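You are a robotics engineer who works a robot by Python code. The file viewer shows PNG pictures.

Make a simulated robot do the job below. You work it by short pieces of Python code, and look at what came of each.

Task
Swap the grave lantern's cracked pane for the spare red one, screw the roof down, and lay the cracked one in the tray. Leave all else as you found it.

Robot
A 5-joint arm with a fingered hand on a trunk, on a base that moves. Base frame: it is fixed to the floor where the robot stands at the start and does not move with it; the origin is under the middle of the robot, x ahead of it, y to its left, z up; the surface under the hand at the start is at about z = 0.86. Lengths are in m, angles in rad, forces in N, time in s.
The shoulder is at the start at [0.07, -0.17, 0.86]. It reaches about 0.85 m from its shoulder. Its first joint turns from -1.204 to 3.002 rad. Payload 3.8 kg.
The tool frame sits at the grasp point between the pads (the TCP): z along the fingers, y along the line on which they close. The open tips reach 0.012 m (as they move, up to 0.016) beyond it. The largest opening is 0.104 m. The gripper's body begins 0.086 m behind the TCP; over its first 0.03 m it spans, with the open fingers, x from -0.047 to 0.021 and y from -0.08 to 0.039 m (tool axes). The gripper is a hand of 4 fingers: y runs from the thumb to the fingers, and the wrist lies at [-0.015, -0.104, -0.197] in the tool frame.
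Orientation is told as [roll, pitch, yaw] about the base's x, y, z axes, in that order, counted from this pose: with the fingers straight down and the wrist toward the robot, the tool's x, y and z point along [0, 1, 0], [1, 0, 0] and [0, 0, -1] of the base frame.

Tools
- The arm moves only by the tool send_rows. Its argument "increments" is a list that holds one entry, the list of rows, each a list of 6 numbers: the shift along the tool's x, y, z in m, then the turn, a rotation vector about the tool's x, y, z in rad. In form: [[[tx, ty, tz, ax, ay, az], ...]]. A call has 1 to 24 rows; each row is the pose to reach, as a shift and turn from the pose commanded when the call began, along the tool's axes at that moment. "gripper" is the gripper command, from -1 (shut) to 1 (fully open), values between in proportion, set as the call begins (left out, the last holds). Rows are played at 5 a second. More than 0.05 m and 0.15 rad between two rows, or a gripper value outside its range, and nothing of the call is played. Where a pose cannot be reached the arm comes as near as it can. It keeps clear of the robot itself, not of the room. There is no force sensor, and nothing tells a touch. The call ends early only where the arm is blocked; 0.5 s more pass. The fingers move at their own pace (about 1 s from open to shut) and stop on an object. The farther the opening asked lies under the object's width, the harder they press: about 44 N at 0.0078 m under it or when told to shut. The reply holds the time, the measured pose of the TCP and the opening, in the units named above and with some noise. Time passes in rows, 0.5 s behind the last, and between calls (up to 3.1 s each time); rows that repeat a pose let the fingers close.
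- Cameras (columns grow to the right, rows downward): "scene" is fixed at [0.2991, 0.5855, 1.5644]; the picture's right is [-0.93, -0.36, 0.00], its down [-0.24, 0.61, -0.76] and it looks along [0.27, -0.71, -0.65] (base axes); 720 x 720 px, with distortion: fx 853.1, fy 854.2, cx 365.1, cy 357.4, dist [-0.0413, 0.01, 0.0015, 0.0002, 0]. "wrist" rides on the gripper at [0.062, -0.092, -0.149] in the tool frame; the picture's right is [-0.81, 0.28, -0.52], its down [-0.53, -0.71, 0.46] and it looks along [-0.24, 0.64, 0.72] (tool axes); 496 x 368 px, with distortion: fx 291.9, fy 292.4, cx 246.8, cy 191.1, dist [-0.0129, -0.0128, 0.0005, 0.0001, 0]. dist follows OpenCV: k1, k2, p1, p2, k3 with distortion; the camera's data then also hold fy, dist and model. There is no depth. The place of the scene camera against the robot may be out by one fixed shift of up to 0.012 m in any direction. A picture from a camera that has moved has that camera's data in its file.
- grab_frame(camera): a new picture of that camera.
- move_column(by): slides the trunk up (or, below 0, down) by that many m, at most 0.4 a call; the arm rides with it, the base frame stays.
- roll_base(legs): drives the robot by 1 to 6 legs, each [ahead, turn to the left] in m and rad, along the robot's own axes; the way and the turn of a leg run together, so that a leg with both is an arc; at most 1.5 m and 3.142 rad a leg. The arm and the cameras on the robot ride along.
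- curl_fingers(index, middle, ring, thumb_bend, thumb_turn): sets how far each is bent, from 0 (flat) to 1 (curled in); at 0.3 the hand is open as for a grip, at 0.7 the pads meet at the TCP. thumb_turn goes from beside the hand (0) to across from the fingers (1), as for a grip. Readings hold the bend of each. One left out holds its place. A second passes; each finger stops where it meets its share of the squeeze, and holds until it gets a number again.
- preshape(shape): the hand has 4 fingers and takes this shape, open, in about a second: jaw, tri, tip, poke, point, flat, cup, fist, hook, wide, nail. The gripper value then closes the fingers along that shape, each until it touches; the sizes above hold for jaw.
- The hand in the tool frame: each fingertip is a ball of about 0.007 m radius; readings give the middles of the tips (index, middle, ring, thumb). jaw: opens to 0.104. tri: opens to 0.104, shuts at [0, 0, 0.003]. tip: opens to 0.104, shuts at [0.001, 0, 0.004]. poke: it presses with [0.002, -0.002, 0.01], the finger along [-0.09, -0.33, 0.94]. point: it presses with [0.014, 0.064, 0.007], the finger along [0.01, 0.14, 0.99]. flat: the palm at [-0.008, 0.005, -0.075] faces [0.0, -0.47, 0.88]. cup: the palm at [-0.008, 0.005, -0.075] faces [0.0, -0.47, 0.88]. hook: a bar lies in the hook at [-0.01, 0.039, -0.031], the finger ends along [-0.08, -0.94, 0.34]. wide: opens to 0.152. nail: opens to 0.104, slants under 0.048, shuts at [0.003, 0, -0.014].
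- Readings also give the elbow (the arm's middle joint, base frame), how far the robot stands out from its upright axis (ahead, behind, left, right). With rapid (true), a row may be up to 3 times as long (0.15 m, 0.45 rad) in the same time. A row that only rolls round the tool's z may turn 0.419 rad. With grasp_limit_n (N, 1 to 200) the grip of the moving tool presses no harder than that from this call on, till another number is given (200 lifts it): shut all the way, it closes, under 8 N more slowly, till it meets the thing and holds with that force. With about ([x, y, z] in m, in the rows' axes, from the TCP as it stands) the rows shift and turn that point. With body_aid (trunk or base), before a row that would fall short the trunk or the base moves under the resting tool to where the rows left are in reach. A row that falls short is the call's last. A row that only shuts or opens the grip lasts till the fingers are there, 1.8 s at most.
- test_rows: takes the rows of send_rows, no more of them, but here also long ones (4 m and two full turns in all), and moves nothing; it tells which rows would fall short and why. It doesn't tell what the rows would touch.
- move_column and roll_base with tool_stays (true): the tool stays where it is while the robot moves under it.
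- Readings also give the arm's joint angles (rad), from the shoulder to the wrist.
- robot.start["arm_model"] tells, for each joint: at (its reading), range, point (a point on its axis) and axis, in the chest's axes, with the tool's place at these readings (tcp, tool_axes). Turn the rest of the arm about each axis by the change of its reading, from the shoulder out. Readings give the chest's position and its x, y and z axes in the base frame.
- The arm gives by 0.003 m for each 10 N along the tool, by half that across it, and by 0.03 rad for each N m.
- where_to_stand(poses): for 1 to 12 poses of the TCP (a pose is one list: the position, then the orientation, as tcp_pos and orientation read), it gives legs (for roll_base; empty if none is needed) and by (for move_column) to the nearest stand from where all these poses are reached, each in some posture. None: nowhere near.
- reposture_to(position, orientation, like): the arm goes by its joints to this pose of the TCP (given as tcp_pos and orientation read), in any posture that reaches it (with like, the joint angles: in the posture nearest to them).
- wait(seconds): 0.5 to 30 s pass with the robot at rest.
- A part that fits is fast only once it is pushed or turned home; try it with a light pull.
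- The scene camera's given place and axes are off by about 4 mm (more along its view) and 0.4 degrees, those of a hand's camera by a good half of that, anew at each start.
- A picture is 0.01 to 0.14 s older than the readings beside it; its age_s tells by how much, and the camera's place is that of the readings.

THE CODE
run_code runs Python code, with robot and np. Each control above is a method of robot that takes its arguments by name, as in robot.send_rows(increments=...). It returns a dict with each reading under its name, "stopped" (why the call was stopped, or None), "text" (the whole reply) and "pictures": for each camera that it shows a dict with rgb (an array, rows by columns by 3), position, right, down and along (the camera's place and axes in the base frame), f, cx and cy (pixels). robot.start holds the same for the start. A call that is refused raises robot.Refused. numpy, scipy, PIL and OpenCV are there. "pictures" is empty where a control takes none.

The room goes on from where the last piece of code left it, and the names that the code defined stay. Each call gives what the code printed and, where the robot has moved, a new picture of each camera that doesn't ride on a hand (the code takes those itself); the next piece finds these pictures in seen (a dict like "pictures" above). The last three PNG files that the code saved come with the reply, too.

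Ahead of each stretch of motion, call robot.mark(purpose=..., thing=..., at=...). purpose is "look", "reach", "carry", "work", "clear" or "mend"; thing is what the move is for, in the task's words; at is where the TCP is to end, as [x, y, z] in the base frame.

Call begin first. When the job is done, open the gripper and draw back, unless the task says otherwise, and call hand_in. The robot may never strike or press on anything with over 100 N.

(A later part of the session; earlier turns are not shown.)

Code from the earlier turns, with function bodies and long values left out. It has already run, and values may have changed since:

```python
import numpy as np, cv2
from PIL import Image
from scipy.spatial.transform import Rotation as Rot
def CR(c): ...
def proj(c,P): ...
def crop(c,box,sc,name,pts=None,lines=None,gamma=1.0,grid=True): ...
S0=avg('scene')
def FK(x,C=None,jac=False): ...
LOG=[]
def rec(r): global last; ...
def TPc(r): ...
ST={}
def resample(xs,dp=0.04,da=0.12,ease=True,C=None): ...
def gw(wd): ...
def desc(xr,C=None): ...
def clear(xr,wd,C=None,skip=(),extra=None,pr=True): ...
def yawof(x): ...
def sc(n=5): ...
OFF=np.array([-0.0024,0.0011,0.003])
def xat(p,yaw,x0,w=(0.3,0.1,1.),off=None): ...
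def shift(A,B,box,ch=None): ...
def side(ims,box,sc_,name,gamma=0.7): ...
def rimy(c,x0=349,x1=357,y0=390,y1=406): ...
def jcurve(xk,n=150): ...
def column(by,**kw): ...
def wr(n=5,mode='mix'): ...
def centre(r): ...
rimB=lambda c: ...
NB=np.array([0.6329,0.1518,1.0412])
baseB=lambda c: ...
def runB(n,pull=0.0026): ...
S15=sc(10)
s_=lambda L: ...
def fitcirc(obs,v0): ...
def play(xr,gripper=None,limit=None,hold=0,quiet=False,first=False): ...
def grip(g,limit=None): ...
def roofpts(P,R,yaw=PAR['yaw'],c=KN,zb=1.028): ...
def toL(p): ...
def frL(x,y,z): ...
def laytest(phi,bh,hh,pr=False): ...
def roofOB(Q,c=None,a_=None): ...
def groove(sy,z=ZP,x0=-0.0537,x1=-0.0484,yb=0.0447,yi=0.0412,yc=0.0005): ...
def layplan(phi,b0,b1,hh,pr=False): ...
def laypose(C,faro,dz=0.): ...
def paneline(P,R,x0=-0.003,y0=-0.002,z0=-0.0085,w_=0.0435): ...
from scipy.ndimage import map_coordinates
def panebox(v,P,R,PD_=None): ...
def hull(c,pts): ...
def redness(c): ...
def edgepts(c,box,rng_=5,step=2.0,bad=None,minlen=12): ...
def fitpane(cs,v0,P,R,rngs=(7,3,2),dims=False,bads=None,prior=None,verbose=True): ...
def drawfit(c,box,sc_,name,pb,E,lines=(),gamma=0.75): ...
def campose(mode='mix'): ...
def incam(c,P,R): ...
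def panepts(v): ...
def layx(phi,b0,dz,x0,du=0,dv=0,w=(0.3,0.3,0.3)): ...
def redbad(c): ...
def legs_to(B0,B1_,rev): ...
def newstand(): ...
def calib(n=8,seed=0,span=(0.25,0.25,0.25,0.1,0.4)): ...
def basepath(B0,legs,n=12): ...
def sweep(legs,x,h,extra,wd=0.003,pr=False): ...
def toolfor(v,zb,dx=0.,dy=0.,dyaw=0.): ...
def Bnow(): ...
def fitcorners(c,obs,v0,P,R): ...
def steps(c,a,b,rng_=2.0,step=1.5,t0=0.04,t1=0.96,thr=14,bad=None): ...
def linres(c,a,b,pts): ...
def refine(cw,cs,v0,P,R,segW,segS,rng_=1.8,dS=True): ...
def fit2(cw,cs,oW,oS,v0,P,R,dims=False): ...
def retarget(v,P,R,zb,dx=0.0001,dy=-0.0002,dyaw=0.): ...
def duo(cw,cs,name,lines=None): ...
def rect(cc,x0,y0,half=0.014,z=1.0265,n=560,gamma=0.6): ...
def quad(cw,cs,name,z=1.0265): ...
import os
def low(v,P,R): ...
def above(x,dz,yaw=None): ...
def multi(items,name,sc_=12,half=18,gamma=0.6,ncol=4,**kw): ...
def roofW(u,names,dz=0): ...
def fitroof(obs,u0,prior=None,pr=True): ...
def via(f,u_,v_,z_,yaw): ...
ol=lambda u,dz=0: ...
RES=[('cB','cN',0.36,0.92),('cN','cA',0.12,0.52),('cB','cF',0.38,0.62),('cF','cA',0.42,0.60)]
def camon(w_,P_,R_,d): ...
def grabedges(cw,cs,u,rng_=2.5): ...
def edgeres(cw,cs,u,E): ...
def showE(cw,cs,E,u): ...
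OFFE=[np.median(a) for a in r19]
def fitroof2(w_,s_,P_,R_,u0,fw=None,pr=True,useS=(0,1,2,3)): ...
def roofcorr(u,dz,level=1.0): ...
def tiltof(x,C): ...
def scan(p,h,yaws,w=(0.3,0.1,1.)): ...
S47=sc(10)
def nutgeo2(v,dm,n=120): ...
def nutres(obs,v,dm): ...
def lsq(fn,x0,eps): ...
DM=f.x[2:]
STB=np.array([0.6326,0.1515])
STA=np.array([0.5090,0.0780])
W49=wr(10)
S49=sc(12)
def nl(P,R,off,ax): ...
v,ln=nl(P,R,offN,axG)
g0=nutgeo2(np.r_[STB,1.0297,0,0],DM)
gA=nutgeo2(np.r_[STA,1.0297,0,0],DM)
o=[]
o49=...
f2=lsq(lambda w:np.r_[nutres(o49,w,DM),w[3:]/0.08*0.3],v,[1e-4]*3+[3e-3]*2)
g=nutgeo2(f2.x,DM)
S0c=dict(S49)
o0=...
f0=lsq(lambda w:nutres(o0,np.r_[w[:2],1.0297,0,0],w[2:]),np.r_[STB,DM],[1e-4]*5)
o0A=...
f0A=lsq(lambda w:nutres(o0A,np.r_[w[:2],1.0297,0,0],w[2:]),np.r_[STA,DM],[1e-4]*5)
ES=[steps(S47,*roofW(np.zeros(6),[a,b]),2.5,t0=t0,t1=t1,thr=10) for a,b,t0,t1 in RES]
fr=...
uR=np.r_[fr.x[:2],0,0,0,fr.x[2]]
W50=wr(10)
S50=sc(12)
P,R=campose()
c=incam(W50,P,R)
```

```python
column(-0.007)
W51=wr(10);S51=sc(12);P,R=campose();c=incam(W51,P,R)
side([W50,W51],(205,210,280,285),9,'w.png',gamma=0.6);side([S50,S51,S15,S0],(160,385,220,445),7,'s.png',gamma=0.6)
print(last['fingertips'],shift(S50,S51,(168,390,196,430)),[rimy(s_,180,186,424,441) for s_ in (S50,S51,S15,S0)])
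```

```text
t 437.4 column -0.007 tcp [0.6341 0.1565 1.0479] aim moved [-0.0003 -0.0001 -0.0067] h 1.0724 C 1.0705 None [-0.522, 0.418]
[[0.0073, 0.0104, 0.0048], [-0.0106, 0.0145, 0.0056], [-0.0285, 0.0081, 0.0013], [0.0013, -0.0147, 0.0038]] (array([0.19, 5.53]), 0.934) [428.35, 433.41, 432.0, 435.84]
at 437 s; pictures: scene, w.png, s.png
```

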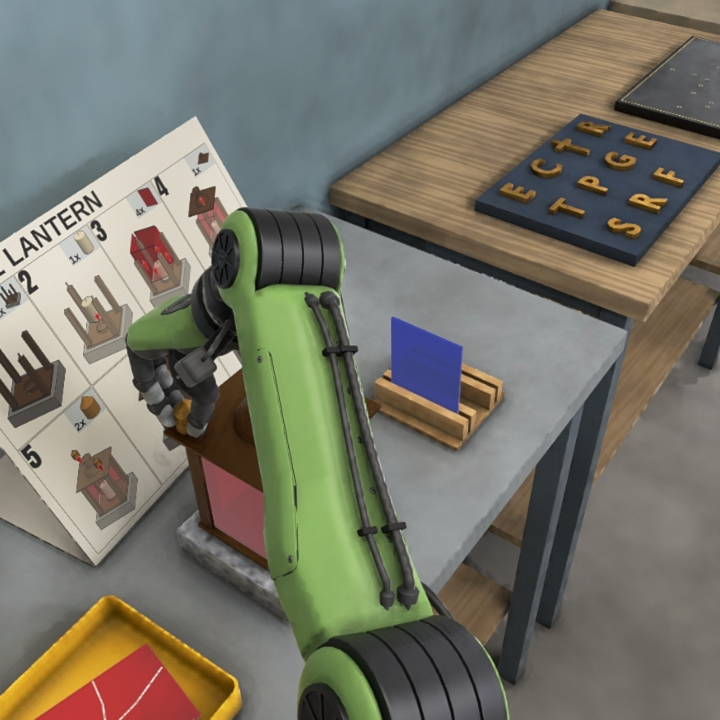

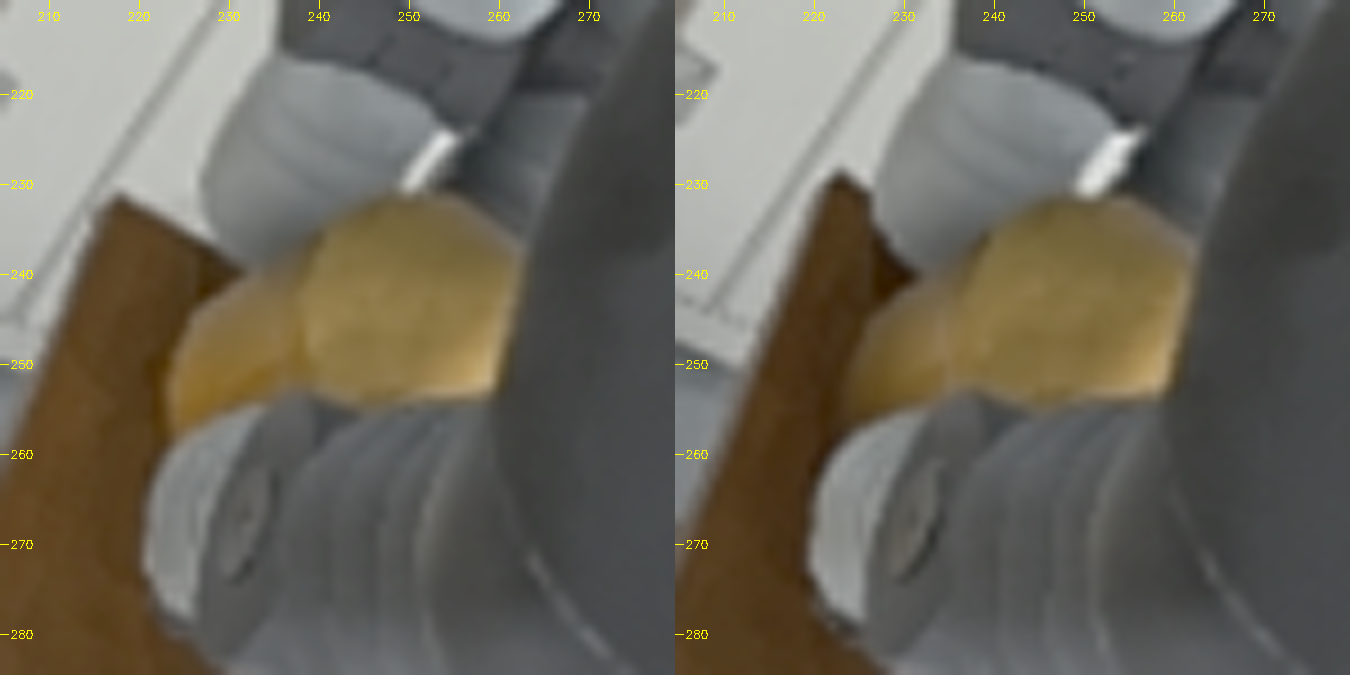

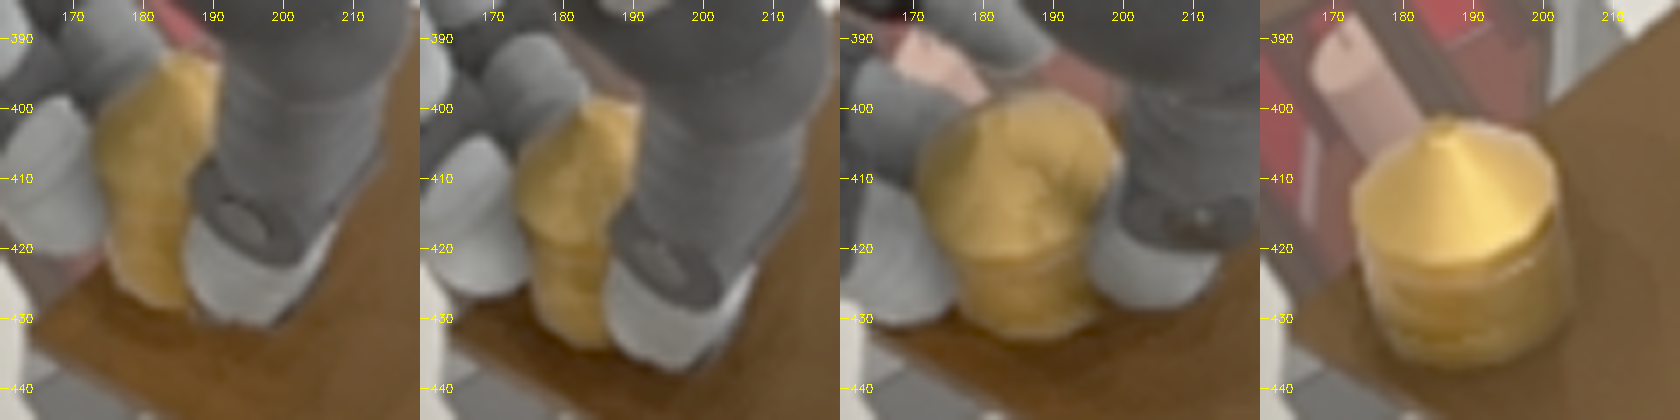

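```python
def tpath(p,y0,y1,dz=0.,off=None,x0=None,p1=None,off1=None):
    n=int(abs(y1-y0)/2)+2;x=ST['x'] if x0 is None else x0;o=[];off=OFF if off is None else off;off1=off if off1 is None else off1;p=np.array(p);p1=p if p1 is None else np.array(p1)
    for t in np.linspace(0,1,n):
        x=xat(p*(1-t)+p1*t+[0,0,dz*t],y0+(y1-y0)*t,x,off=off*(1-t)+off1*t);o.append(x)
    return np.array(o)
zc=ST['P'][2]-0.004;pN=np.r_[STB,zc];off1=ST['R'].T@(pN-ST['P']);print(off1,pN,yawof(ST['x']))
xs=tpath(pN,yawof(ST['x']),-68,dz=-0.0012,off=off1);print(xs[0]-ST['x'])
xr=resample(np.r_[[ST['x']],xs[1:]],dp=0.02,da=0.11);desc(xr[::2]);clear(xr,0.014,skip=('nutB','studB'))
print(scan(NB,ST['C'][0][2],[14,5,-5,-15,-30,-45,-60,-70,-84]))
robot.mark(purpose='work',thing='roof nut',at=[float(a) for a in FK(xr[-1],ST['C'])[0].round(4)])
play(xr)
W52=wr(8);S52=sc(8);side([W51,W52],(205,210,280,285),9,'w.png',gamma=0.6);print(last['fingertips'],centre(last))
```

```text
[-0.0046  0.0003  0.004 ] [0.6326 0.1515 1.0432] -13.959574606632097
[-0.0626 -0.0067  0.0255 -0.0086  0.0025]
[ 1.89  1.36  0.5  -1.55 -0.57] tcp [0.633 0.156 1.047] uv [0.576 0.306] rpy [ -2.  -1. -16.] elb [0.26 0.45 1.12] wr [0.47 0.3  1.24]
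[ 1.79  1.36  0.54 -1.55 -0.35] tcp [0.634 0.156 1.047] uv [0.577 0.306] rpy [  1.   0. -26.] elb [0.26 0.46 1.11] wr [0.47 0.31 1.24]
[ 1.63  1.37  0.61 -1.57 -0.11] tcp [0.635 0.155 1.047] uv [0.578 0.306] rpy [ -0.   1. -38.] elb [0.27 0.46 1.1 ] wr [0.48 0.33 1.25]
[ 1.48  1.37  0.68 -1.6   0.12] tcp [0.636 0.155 1.046] uv [0.579 0.306] rpy [ -1.   0. -49.] elb [0.27 0.46 1.09] wr [0.49 0.35 1.24]
[ 1.39  1.38  0.72 -1.62  0.35] tcp [0.636 0.154 1.046] uv [0.579 0.305] rpy [  2.  -0. -60.] elb [0.27 0.46 1.09] wr [0.49 0.37 1.24]
[ 1.33  1.39  0.74 -1.64  0.52] tcp [0.636 0.153 1.046] uv [0.58  0.304] rpy [  5.  -1. -68.] elb [0.27 0.46 1.09] wr [0.49 0.37 1.24]
clear {'roof': (0.0051, 10, 5), 'body': (0.0076, 10, 5), 'knob': (0.0095, 10, 7)}
[(14, 14, (np.float64(-13.9), np.float64(1.2)), np.float64(0.0), np.float64(-1.57)), (5, 5, (np.float64(-10.3), np.float64(1.2)), np.float64(0.0), np.float64(-1.55)), (-5, -5, (np.float64(-6.2), np.float64(1.1)), np.float64(0.0), np.float64(-1.55)), (-15, -15, (np.float64(-2.2), np.float64(0.6)), np.float64(0.0), np.float64(-1.54)), (-30, -30, (np.float64(1.0), np.float64(-1.1)), np.float64(0.0), np.float64(-1.56)), (-45, -45, (np.float64(-1.9), np.float64(-1.0)), np.float64(0.0), np.float64(-1.59)), (-60, -60, (np.float64(1.1), np.float64(0.2)), np.float64(0.0), np.float64(-1.63)), (-70, -70, (np.float64(4.6), np.float64(0.6)), np.float64(0.0), np.float64(-1.66)), (-84, -84, (np.float64(9.8), np.float64(0.8)), np.float64(0.0), np.float64(-1.7))]
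t 440.0 tcp [0.6385 0.1547 1.0478] err [2.1 1.3 1.5] [-0.6  0.1 -0.3] aim [-0. -0. -0.] w 0.0112 h 1.0685
[[0.0073, 0.0104, 0.0048], [-0.0106, 0.0146, 0.0037], [-0.0285, 0.0081, 0.0013], [0.0013, -0.0147, 0.0038]] (array([-0.0046, -0.    ]), 0.0158, array([0.6345, 0.153 , 1.0444]))
at 440 s; pictures: scene, w.png
```

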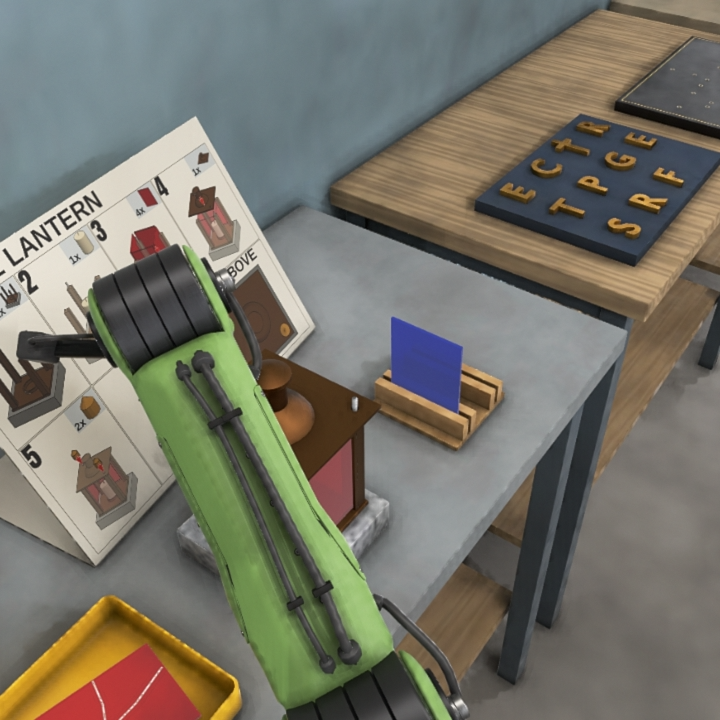

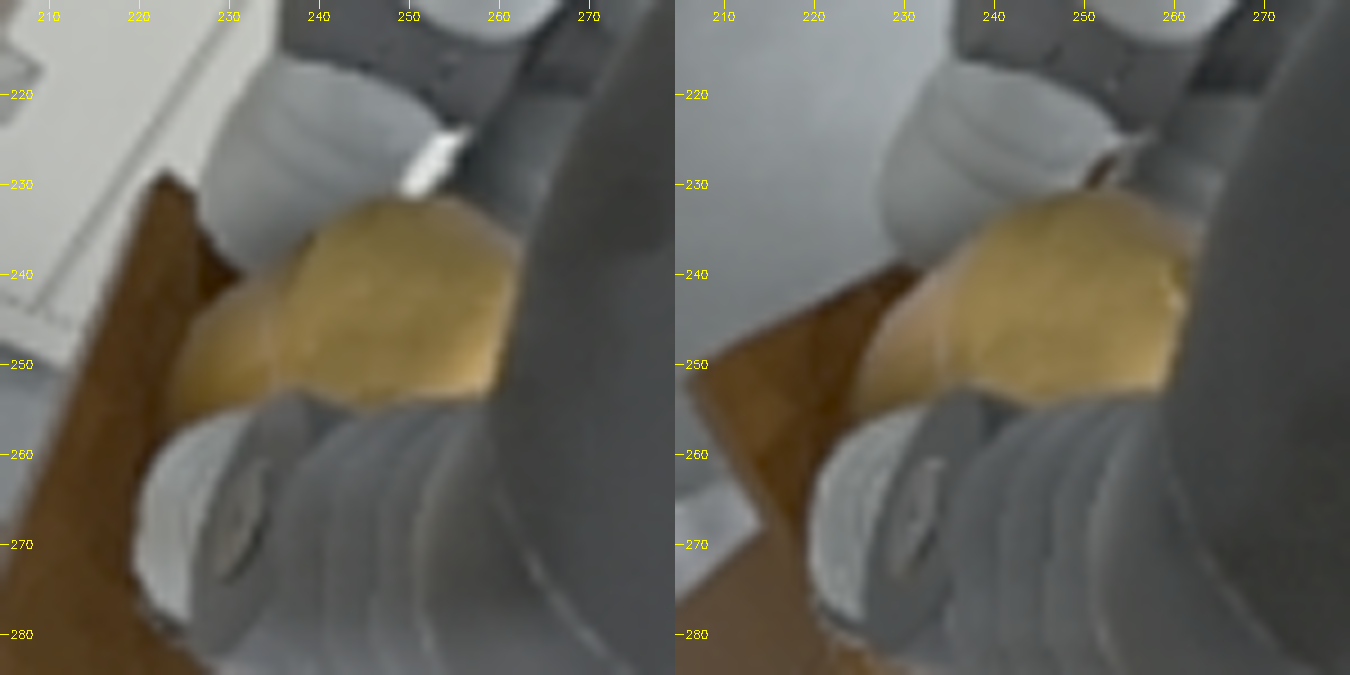

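```python
def ret(p,y1,wd=0.038,da=0.135,**kw):
    y0=yawof(ST['x']);p0=ST['P']+ST['R']@OFF
    n=int(abs(y1-y0)/2)+2;x=ST['x'];o=[x]
    for t in np.linspace(0,1,n)[1:]:
        s=min(1,3*t);x=xat(p0*(1-s)+np.array(p)*s,y0+(y1-y0)*t,x);o.append(x)
    return play(resample(o,dp=0.02,da=da),gripper=gw(wd),first=True,**kw)
def cw(p,y1,dz=-0.0008,limit=20,da=0.115,**kw):
    xs=tpath(p,yawof(ST['x']),y1,dz=dz)
    return play(resample(np.r_[[ST['x']],xs[1:]],dp=0.02,da=da),gripper=-1,limit=limit,first=True,**kw)
NBs=np.r_[0.6329,0.1518,1.0428]
ret(NBs,12)
W53=wr(8);S53=sc(12)
side([S53,S0],(160,385,220,445),10,'s.png',gamma=0.6);crop(W53,(205,210,280,285),9,'w.png',gamma=0.6);print(baseB(S53),baseB(S0),shift(S0,S53,(176,402,200,440)))
```

```text
t 443.9 tcp [0.632  0.1539 1.0444] err [ 0.9 -0.6 -0.7] [-0.2  0.1 -0.1] aim [ 0.1  0.  -0.1] w 0.038 h 1.0709
434.17 436.0 (array([ 1.25, -4.06]), 0.794)
at 444 s; pictures: scene, s.png, w.png
```

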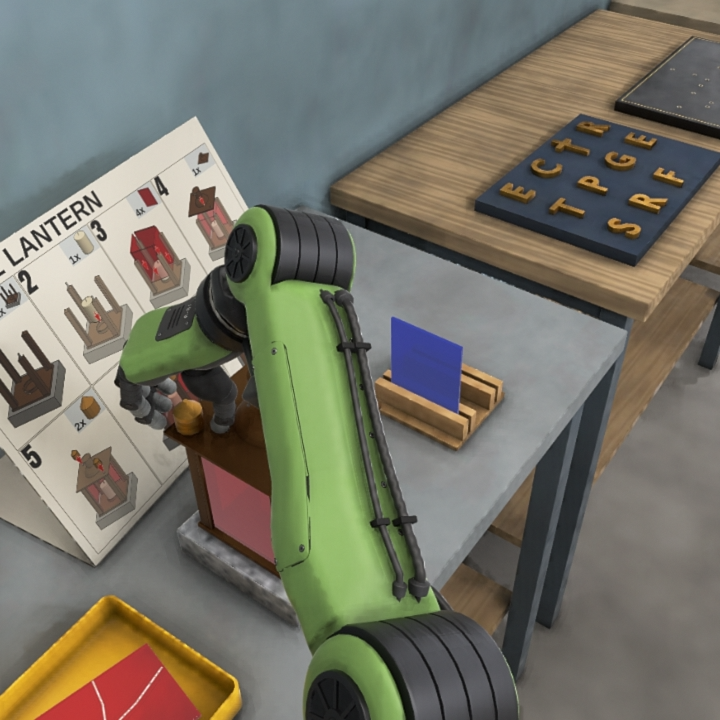

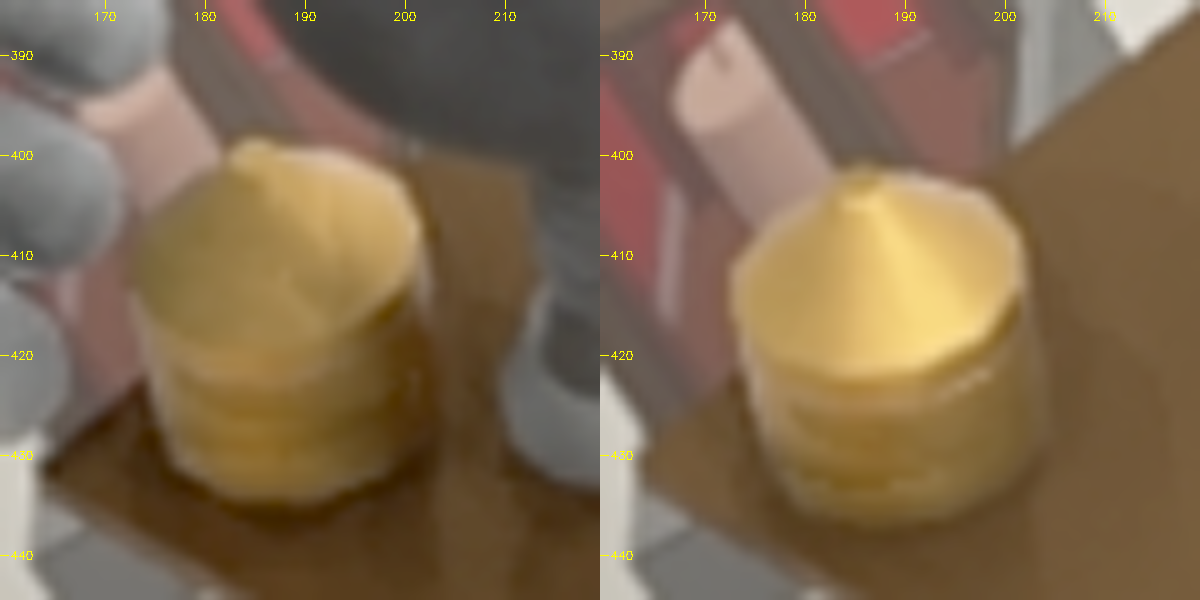

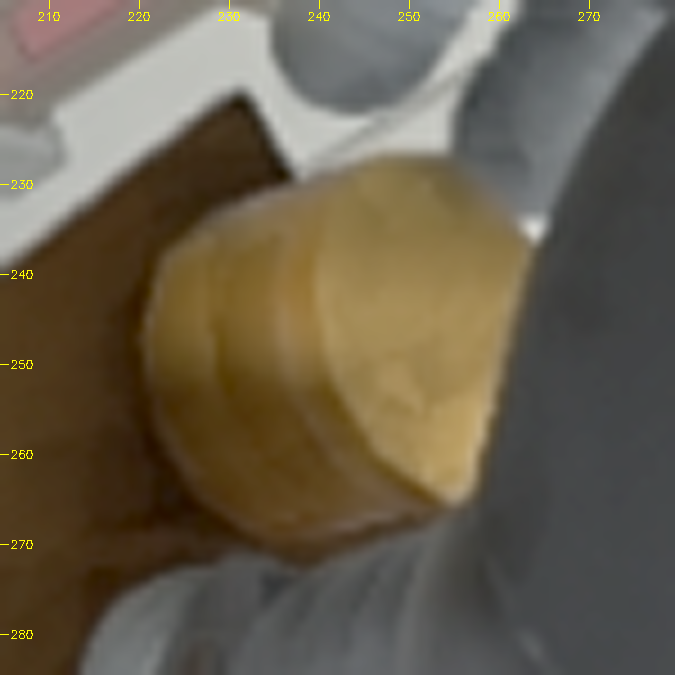

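```python
def topy(cc,x0,x1,y0,y1):
    g=cc['rgb'][y0-2:y1+3,x0:x1].astype(float);g=(g[...,1]-g[...,2]).mean(1);d=(g[2:]-g[:-2])[1:-1]
    k=int(d.argmax());lo,hi=max(k-2,0),min(k+3,len(d));w_=np.maximum(d[lo:hi]-0.25*d[k],0)
    return round(y0+float((np.arange(lo,hi)*w_).sum()/w_.sum()),2)
gold=lambda cc:(cc['rgb'][...,0].astype(np.float32)*0.3+cc['rgb'][...,1]*0.7-cc['rgb'][...,2]).astype(np.float32)
print('seated',topy(S0,184,188,395,406),'now',topy(S53,184,188,395,406))
SB_=[S53];nB=1
def strokesB(n,limit=20):
    global nB
    for i in range(n):
        p=NBs-[0,0,min(0.00012*nB,0.0016)];p2=NBs-[0,0,min(0.00012*(nB+1),0.0016)]
        r=cw(p,-84,limit=limit,quiet=True);e=(TPc(r)[0]-ST['P'])*1000;ye=np.degrees(Rot.from_matrix(ST['R'].T@TPc(r)[1]).as_rotvec())
        WB_.append(wr(4));ret(p2,12,quiet=True);nB+=1;s_=sc(10);SB_.append(s_)
        print(nB,'t',last['time_s'],'w',r['gripper_width'],'err',e.round(1),ye.round(1),'base',baseB(s_),'top',topy(s_,184,188,395,406),'ecc',shift(S53,s_,(174,396,204,438)),'lantern',shift(S53,s_,(178,505,225,560))[0])
WB_=[]
strokesB(4)
side(SB_,(165,390,210,445),6,'s.png',gamma=0.6)
```

```text
seated 402.21 now 398.71
2 t 453.5 w 0.0145 err [ 1.9 -0.9 -0.5] [-0.3 -0.1 -0.1] base 434.42 top 398.9 ecc (array([-0.23,  0.01]), 0.992) lantern [0.01 0.06]
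3 t 463.1 w 0.0146 err [ 0.2  0.1 -0.5] [-0.3  0.2 -0.1] base 434.56 top 399.49 ecc (array([-0.25,  0.15]), 0.983) lantern [0.02 0.07]
4 t 472.8 w 0.0143 err [ 0.2  0.5 -1.5] [-0.2 -0.1 -0. ] base 434.69 top 399.72 ecc (array([-0.34,  0.33]), 0.981) lantern [0.04 0.06]
5 t 481.9 w 0.0141 err [ 0.9  0.6 -0.9] [ 0.  -0.2 -0.1] base 434.83 top 399.92 ecc (array([-0.29,  0.44]), 0.976) lantern [0.05 0.03]
at 482 s; pictures: scene, s.png
```

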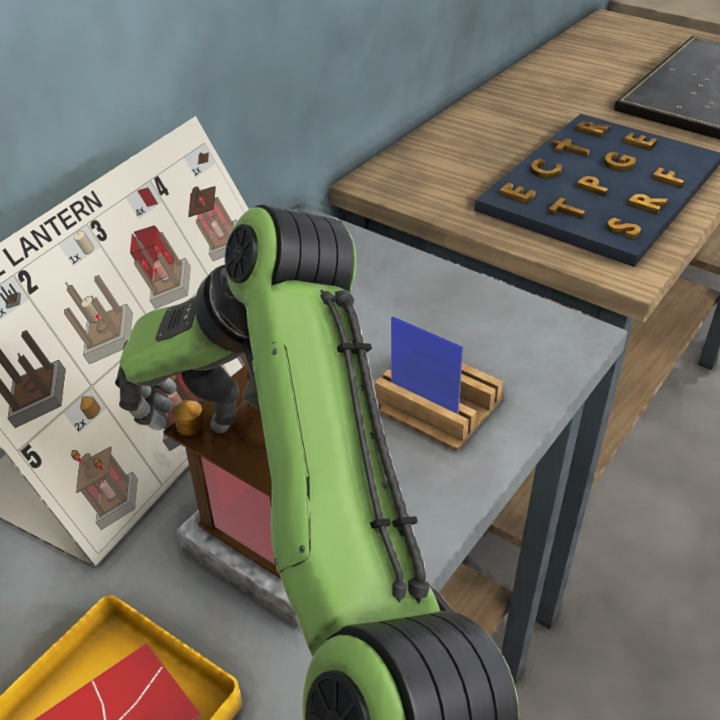

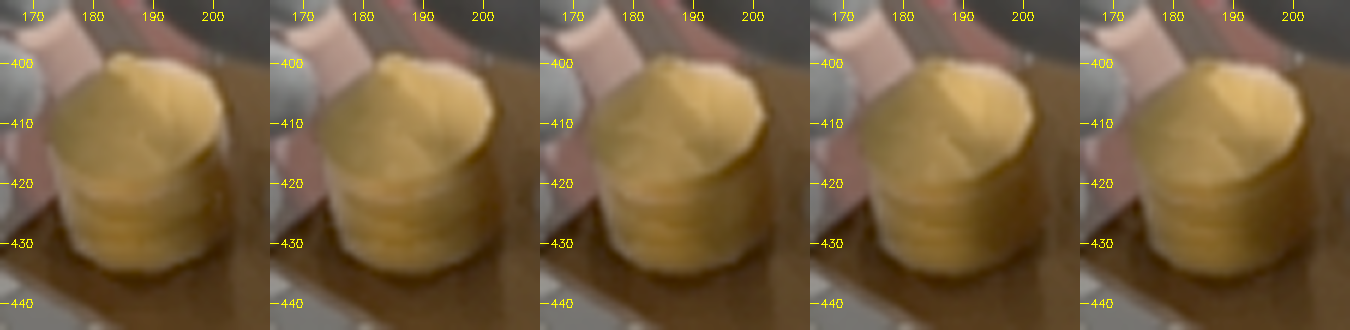

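```python
def strokesB(n,limit=20):
    global nB
    for i in range(n):
        p=NBs-[0,0,min(0.00012*nB,0.0016)];p2=NBs-[0,0,min(0.00012*(nB+1),0.0016)]
        r=cw(p,-84,limit=limit,quiet=True);e=(TPc(r)[0]-ST['P'])*1000;ye=np.degrees(Rot.from_matrix(ST['R'].T@TPc(r)[1]).as_rotvec())
        WB_.append(wr(4));nB+=1
        if abs(ye[2])>0.7: print('resists',nB,e.round(1),ye.round(1));return
        ret(p2,12,quiet=True);s_=sc(10);SB_.append(s_);ls=shift(S53,s_,(178,505,225,560))[0]
        print(nB,'t',last['time_s'],'w',r['gripper_width'],'err',e.round(1),ye.round(1),'base',baseB(s_),'top',topy(s_,184,188,395,406),'ecc',shift(S53,s_,(174,396,204,438)),'lantern',ls)
        if np.abs(ls).max()>0.4: return
strokesB(10)
side(SB_[-5:]+[S0],(165,390,210,445),5,'s.png',gamma=0.6)
```

```text
6 t 491.7 w 0.0136 err [0.7 0.7 0.6] [-0.1 -0.1  0.1] base 434.94 top 399.7 ecc (array([-0.22,  0.67]), 0.977) lantern [0.05 0.09]
7 t 500.8 w 0.0128 err [ 2.9 -0.1 -0.9] [-0.4 -0.1  0.2] base 434.99 top 400.37 ecc (array([-0.02,  1.01]), 0.977) lantern [0.06 0.08]
8 t 510.1 w 0.0143 err [ 1.   0.7 -0.3] [-0.3  0.1 -0.4] base 435.03 top 400.4 ecc (array([0.13, 1.07]), 0.973) lantern [0.07 0.06]
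9 t 519.4 w 0.0159 err [ 0.5  1.4 -0.4] [-0.4  0.1 -0. ] base 435.28 top 400.49 ecc (array([0.17, 1.14]), 0.97) lantern [0.09 0.07]
10 t 529.0 w 0.013 err [ 0.1  0.3 -1.6] [-0.3 -0.1  0.3] base 435.41 top 400.86 ecc (array([0.21, 1.35]), 0.972) lantern [0.08 0.08]
11 t 538.8 w 0.0156 err [ 0.6 -0.4  0.3] [-0.6 -0.1  0. ] base 435.56 top 400.87 ecc (array([0.06, 1.43]), 0.968) lantern [0.09 0.03]
12 t 548.1 w 0.016 err [ 0.5  0.6 -1.3] [-0.1 -0.2  0.3] base 435.64 top 400.9 ecc (array([0.38, 1.71]), 0.968) lantern [0.08 0.06]
13 t 557.6 w 0.017 err [ 1.6 -0.1 -0.7] [-0.1  0.   0.1] base 435.82 top 401.15 ecc (array([0. , 1.7]), 0.958) lantern [0.07 0.04]
14 t 567.2 w 0.0142 err [ 1.2 -0.2  0.9] [-0.2 -0.  -0.2] base 435.89 top 401.3 ecc (array([0.29, 1.93]), 0.97) lantern [0.08 0.05]
15 t 576.8 w 0.0136 err [ 0.3 -0.7 -0.2] [-0.4 -0.   0.1] base 435.96 top 401.64 ecc (array([0.61, 2.3 ]), 0.966) lantern [0.12 0.04]
at 577 s; pictures: scene, s.png
```

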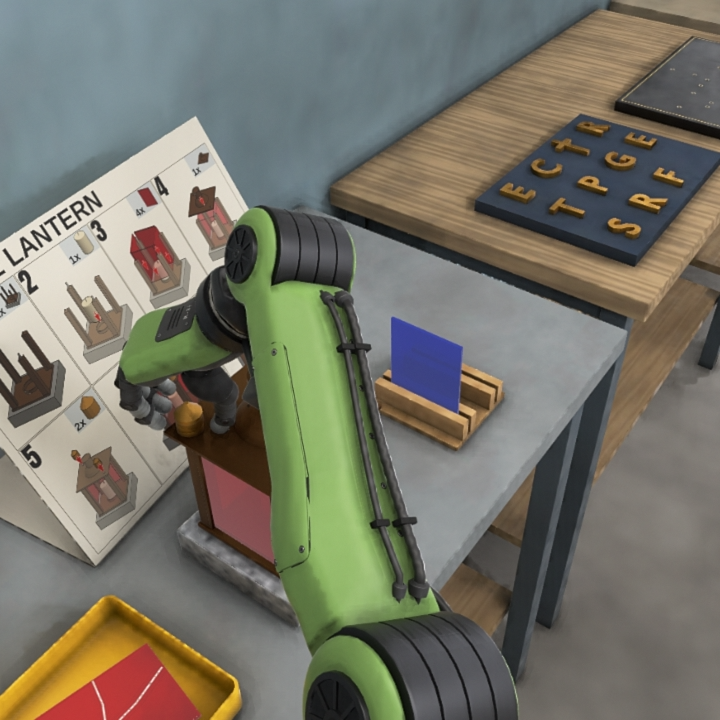

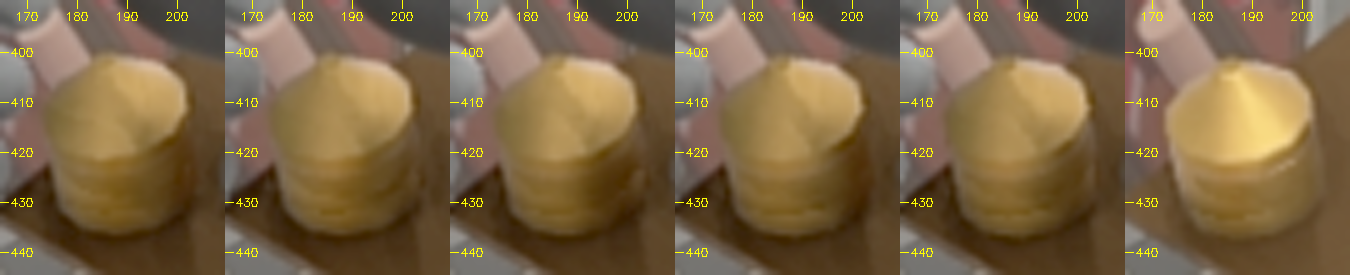

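```python
def facet(cc,cen,z,a0,a1,r0=0.0122,n=12,ch=None,plot=False):
    """phase (deg, mod 30) of the nut's outline on the circle at height z, between azimuths a0..a1"""
    im=cc['rgb'].astype(float);an=np.radians(np.arange(a0,a1,2.));rr=r0+np.arange(-0.003,0.00301,0.0001);out=[]
    for a in an:
        q=proj(cc,np.c_[cen[0]+rr*np.cos(a),cen[1]+rr*np.sin(a),np.full(len(rr),z)])
        pr=np.stack([map_coordinates(im[...,k],[q[:,1],q[:,0]],order=3,prefilter=False) for k in range(3)],1)
        g=np.linalg.norm(pr[6:]-pr[:-6],axis=1);w_=np.maximum(g-0.6*g.max(),0);out.append((rr[3:-3]*w_).sum()/w_.sum())
    out=np.array(out);t=(an-an.mean());A=np.c_[np.ones_like(t),t,t**2,t**3,np.cos(n*an),np.sin(n*an)];co=np.linalg.lstsq(A,out,rcond=None)[0]
    return round(np.degrees(np.arctan2(co[5],co[4]))/n%30,1),round(np.hypot(co[4],co[5])*1000,2)
az=np.degrees(np.arctan2(*(S53['position'][:2]-STB)[::-1]));print(az)
for k,s_ in enumerate(SB_+[S0c]):
    z=1.0312+max(0,0.0034-0.00021*k) if k<len(SB_) else 1.0312
    print(k+1,facet(s_,STB,z,az-60,az+45),facet(s_,STB,z+0.0175,az+60,az+150),facet(s_,STB,z+0.0175,az-10,az+80))
```

```text
128.0427463170667
1 (np.float64(29.7), np.float64(0.21)) (np.float64(4.2), np.float64(0.15)) (np.float64(7.9), np.float64(0.33))
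2 (np.float64(26.0), np.float64(0.2)) (np.float64(0.6), np.float64(0.11)) (np.float64(28.4), np.float64(0.13))
3 (np.float64(26.2), np.float64(0.25)) (np.float64(27.2), np.float64(0.18)) (np.float64(26.2), np.float64(0.17))
4 (np.float64(22.4), np.float64(0.19)) (np.float64(25.1), np.float64(0.11)) (np.float64(22.3), np.float64(0.2))
5 (np.float64(22.7), np.float64(0.23)) (np.float64(24.4), np.float64(0.14)) (np.float64(23.7), np.float64(0.18))
6 (np.float64(19.8), np.float64(0.28)) (np.float64(23.7), np.float64(0.1)) (np.float64(23.4), np.float64(0.18))
7 (np.float64(22.1), np.float64(0.3)) (np.float64(21.2), np.float64(0.09)) (np.float64(19.1), np.float64(0.14))
8 (np.float64(19.9), np.float64(0.18)) (np.float64(20.9), np.float64(0.07)) (np.float64(20.7), np.float64(0.07))
9 (np.float64(21.0), np.float64(0.29)) (np.float64(22.7), np.float64(0.1)) (np.float64(23.4), np.float64(0.11))
10 (np.float64(23.0), np.float64(0.28)) (np.float64(21.9), np.float64(0.1)) (np.float64(24.0), np.float64(0.15))
11 (np.float64(21.4), np.float64(0.36)) (np.float64(19.1), np.float64(0.13)) (np.float64(21.4), np.float64(0.12))
12 (np.float64(23.3), np.float64(0.3)) (np.float64(18.9), np.float64(0.1)) (np.float64(19.7), np.float64(0.13))
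13 (np.float64(20.5), np.float64(0.24)) (np.float64(21.3), np.float64(0.1)) (np.float64(24.4), np.float64(0.12))
14 (np.float64(22.2), np.float64(0.35)) (np.float64(21.2), np.float64(0.13)) (np.float64(27.7), np.float64(0.11))
15 (np.float64(19.2), np.float64(0.2)) (np.float64(22.6), np.float64(0.15)) (np.float64(0.5), np.float64(0.06))
16 (np.float64(18.1), np.float64(0.08)) (np.float64(16.4), np.float64(0.17)) (np.float64(17.4), np.float64(0.22))
at 577 s; pictures: none, as the robot has not moved
```

```python
def twist(w_,Rc=None):
    Rc=ST['R'] if Rc is None else Rc
    ref=incam(w_,ST['P'],Rc);D=CR(w_).T@CR(ref);return np.degrees(Rc.T@Rot.from_matrix(D).as_rotvec()).round(2)
ends=[l for l in LOG if l['time_s']>444 and l['gripper_width']<0.025]
print([tuple(twist(w_,l['cmd'][1])[2:]) for w_,l in zip(WB_,ends)]);print(np.array([np.array(l['fingertips'])[:,0] for l in ends]).T*1000)
def oneB(limit=20):
    global nB
    p=NBs-[0,0,0.0016];r=cw(p,-84,limit=limit,quiet=True);w_=wr(10);WB_.append(w_);nB+=1
    print(nB,'t',r['time_s'],'w',r['gripper_width'],'twist',twist(w_),'tips',r['fingertips']);return twist(w_)[2]
def backB():
    ret(NBs-[0,0,0.0016],12,quiet=True);s_=sc(16);SB_.append(s_)
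    print('  base',baseB(s_),'top',topy(s_,184,188,395,406),'ecc',shift(S53,s_,(174,396,204,438)),'lantern',shift(S53,s_,(178,505,225,560))[0],facet(s_,STB,1.0314,az-60,az+45),facet(s_,STB,1.0489,az+60,az+150))
tw=oneB()
if abs(tw)<0.5: backB();tw=oneB()
side(WB_[-4:],(212,215,276,280),6,'w.png',gamma=0.6)
```

```text
[(np.float64(0.0),), (np.float64(-0.08),), (np.float64(0.02),), (np.float64(-0.09),), (np.float64(0.14),), (np.float64(0.16),), (np.float64(-0.32),), (np.float64(-0.06),), (np.float64(0.24),), (np.float64(-0.15),), (np.float64(0.19),), (np.float64(0.08),), (np.float64(-0.16),), (np.float64(0.07),)]
[[  6.7   6.1   5.4   6.1   7.4   6.2   6.2   5.3   6.3   6.8   5.5   6.2   5.    5.2]
 [-11.1 -11.2 -11.4 -11.2 -11.7 -11.3 -12.  -11.2 -11.  -13.  -10.4 -11.8 -10.4 -10.6]
 [-28.5 -28.1 -28.3 -27.7 -27.2 -27.9 -27.8 -27.4 -28.5 -27.1 -26.3 -26.1 -28.1 -28.2]
 [ -0.3  -0.6   0.5   0.9   0.8   2.4   2.3  -0.4   1.8  -0.4   0.8   0.6   0.7   1.4]]
16 t 581.9 w 0.0169 twist [-0.1   0.06 -0.14] tips [[0.0068, 0.0133, 0.0039], [-0.0113, 0.0149, 0.0031], [-0.0281, 0.0093, 0.0002], [0.0016, -0.0155, 0.0021]]
  base 435.92 top 401.75 ecc (array([0.38, 2.31]), 0.956) lantern [0.15 0.07] (np.float64(16.4), np.float64(0.2)) (np.float64(24.2), np.float64(0.13))
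17 t 590.9 w 0.0129 twist [-0.26 -0.09 -0.19] tips [[0.0054, 0.0134, 0.0039], [-0.0104, 0.0158, 0.0045], [-0.0278, 0.0085, 0.0], [-0.0019, -0.0146, 0.0021]]
at 591 s; pictures: scene, w.png
```

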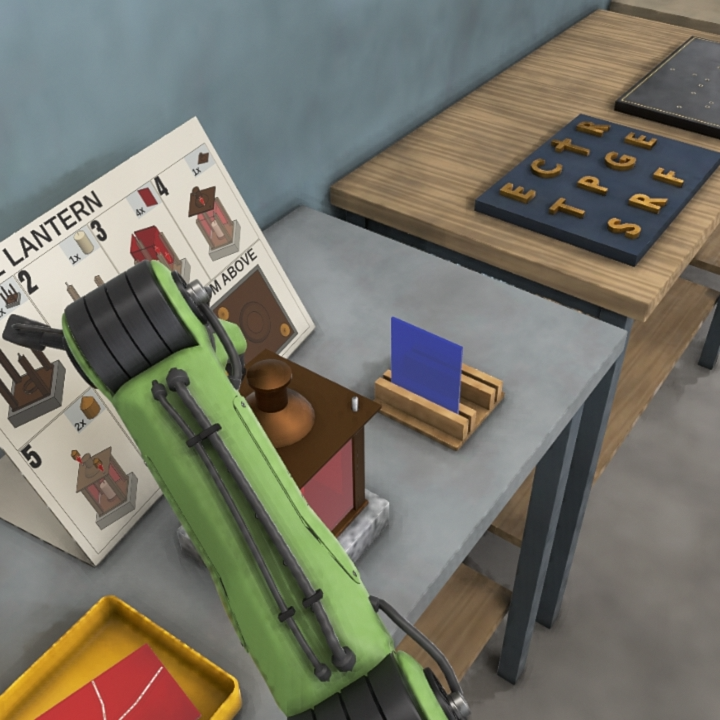

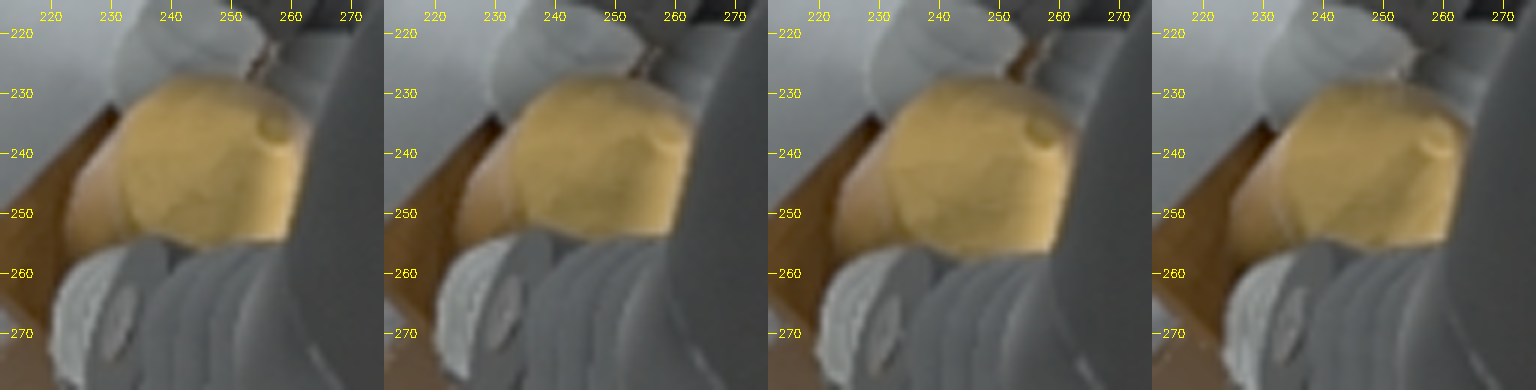

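```python
backB();WO=wr(8)
tw=oneB(25)
side(WB_[-4:],(212,215,276,280),6,'w.png',gamma=0.6);side(SB_[-4:]+[S0],(165,390,210,445),6,'s.png',gamma=0.6)
s_=sc(10);print(shift(S53,s_,(345,470,392,540)),shift(S47,s_,(345,385,385,420)))
```

```text
base 436.22 top 401.87 ecc (array([0.47, 2.42]), 0.959) lantern [0.15 0.12] (np.float64(12.8), np.float64(0.03)) (np.float64(2.0), np.float64(0.14))
18 t 600.7 w 0.0106 twist [-0.46  0.55 -0.41] tips [[0.0059, 0.0098, 0.0028], [-0.0101, 0.0144, 0.0037], [-0.0279, 0.0068, 0.0001], [0.0131, 0.0061, -0.0036]]
None (array([0.21, 0.07]), 0.992)
at 601 s; pictures: scene, w.png, s.png
```

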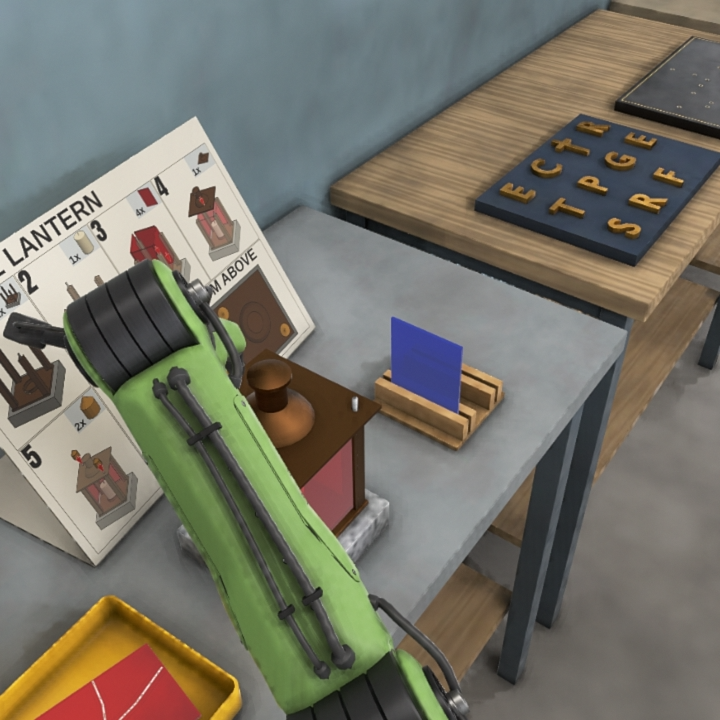

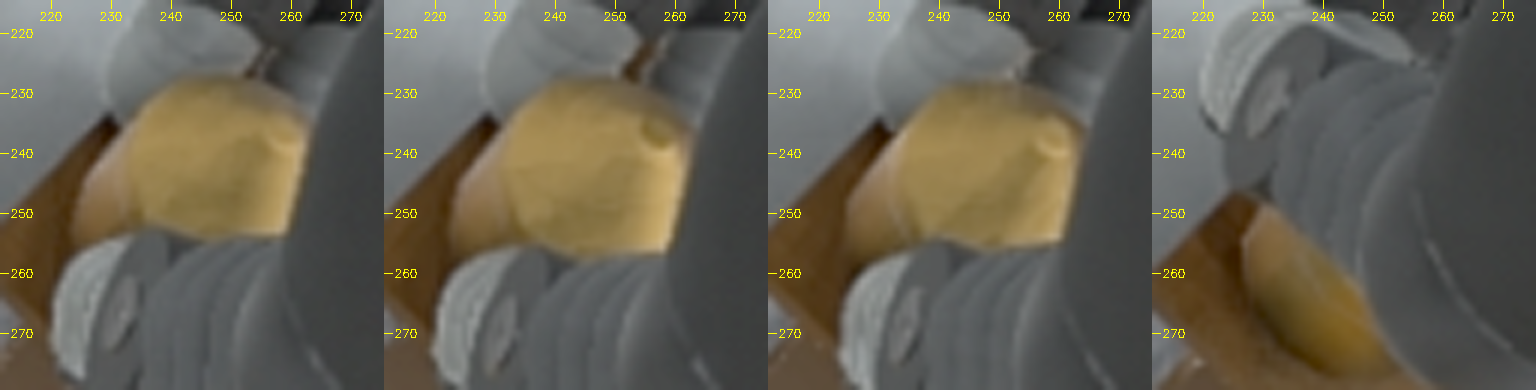

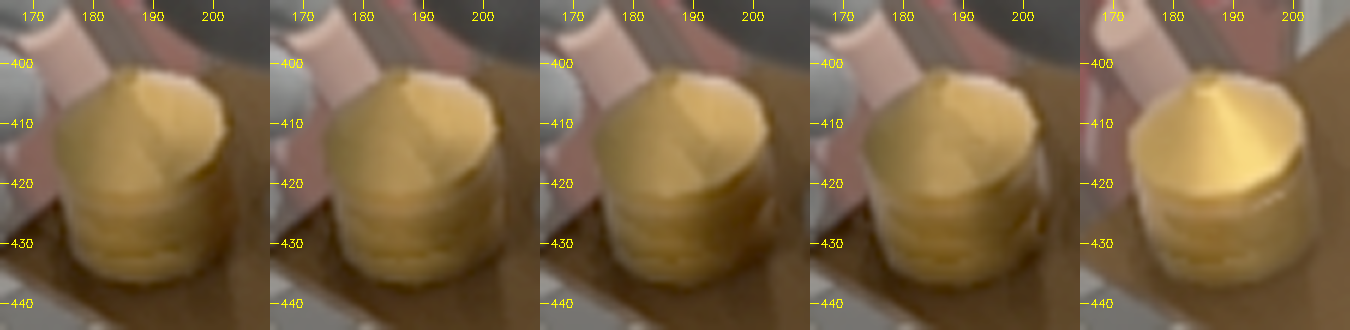

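```python
crop(WB_[-1],(170,170,330,330),6,'w0.png',gamma=0.6)
print(last['text'])
backB();WO2=wr(8)
side([WO,WO2],(205,210,280,285),9,'w.png',gamma=0.6);side(SB_[-3:]+[S0],(165,390,210,445),7,'s.png',gamma=0.6)
print(shift(SB_[-2],SB_[-1],(174,396,204,438)),shift(SB_[-3],SB_[-2],(174,396,204,438)))
```

```text
time_s: 600.7
tcp_pos: [0.6389, 0.1512, 1.0429]
orientation: [0.179, -0.021, -1.462]
gripper_width: 0.0106
shape: jaw
bend: [0.69, 0.65, 0.7, 0.72, 0.96]
fingertips: [[0.0059, 0.0098, 0.0028], [-0.0101, 0.0144, 0.0037], [-0.0279, 0.0068, 0.0001], [0.0131, 0.0061, -0.0036]]
joint angles: [1.213, 1.405, 0.0, 0.787, 0.0, -1.689, 0.857]
elbow: [0.3712, 0.3795, 1.0795]
joints allow a turn about the tool's z of: [0.0, 0.0]
trunk travel left (down, up): [-0.522, 0.418]
robot x, y, heading: [-0.03, 0.7072, 0.619]
stands out: [0.324, 0.272, 0.309, 0.887]
chest position: [-0.0282, 0.7095, 1.071]
chest axes: [[0.8146, 0.5801, -0.0011], [-0.5801, 0.8146, 0.0026], [0.0024, -0.0015, 1.0]]
  base 436.72 top 401.81 ecc (array([0.84, 2.9 ]), 0.964) lantern [0.24 0.33] (np.float64(19.0), np.float64(0.46)) (np.float64(7.2), np.float64(0.07))
(array([0.4 , 0.59]), 0.985) (array([0.01, 0.1 ]), 0.99)
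at 606 s; pictures: scene, w0.png, w.png, s.png
```

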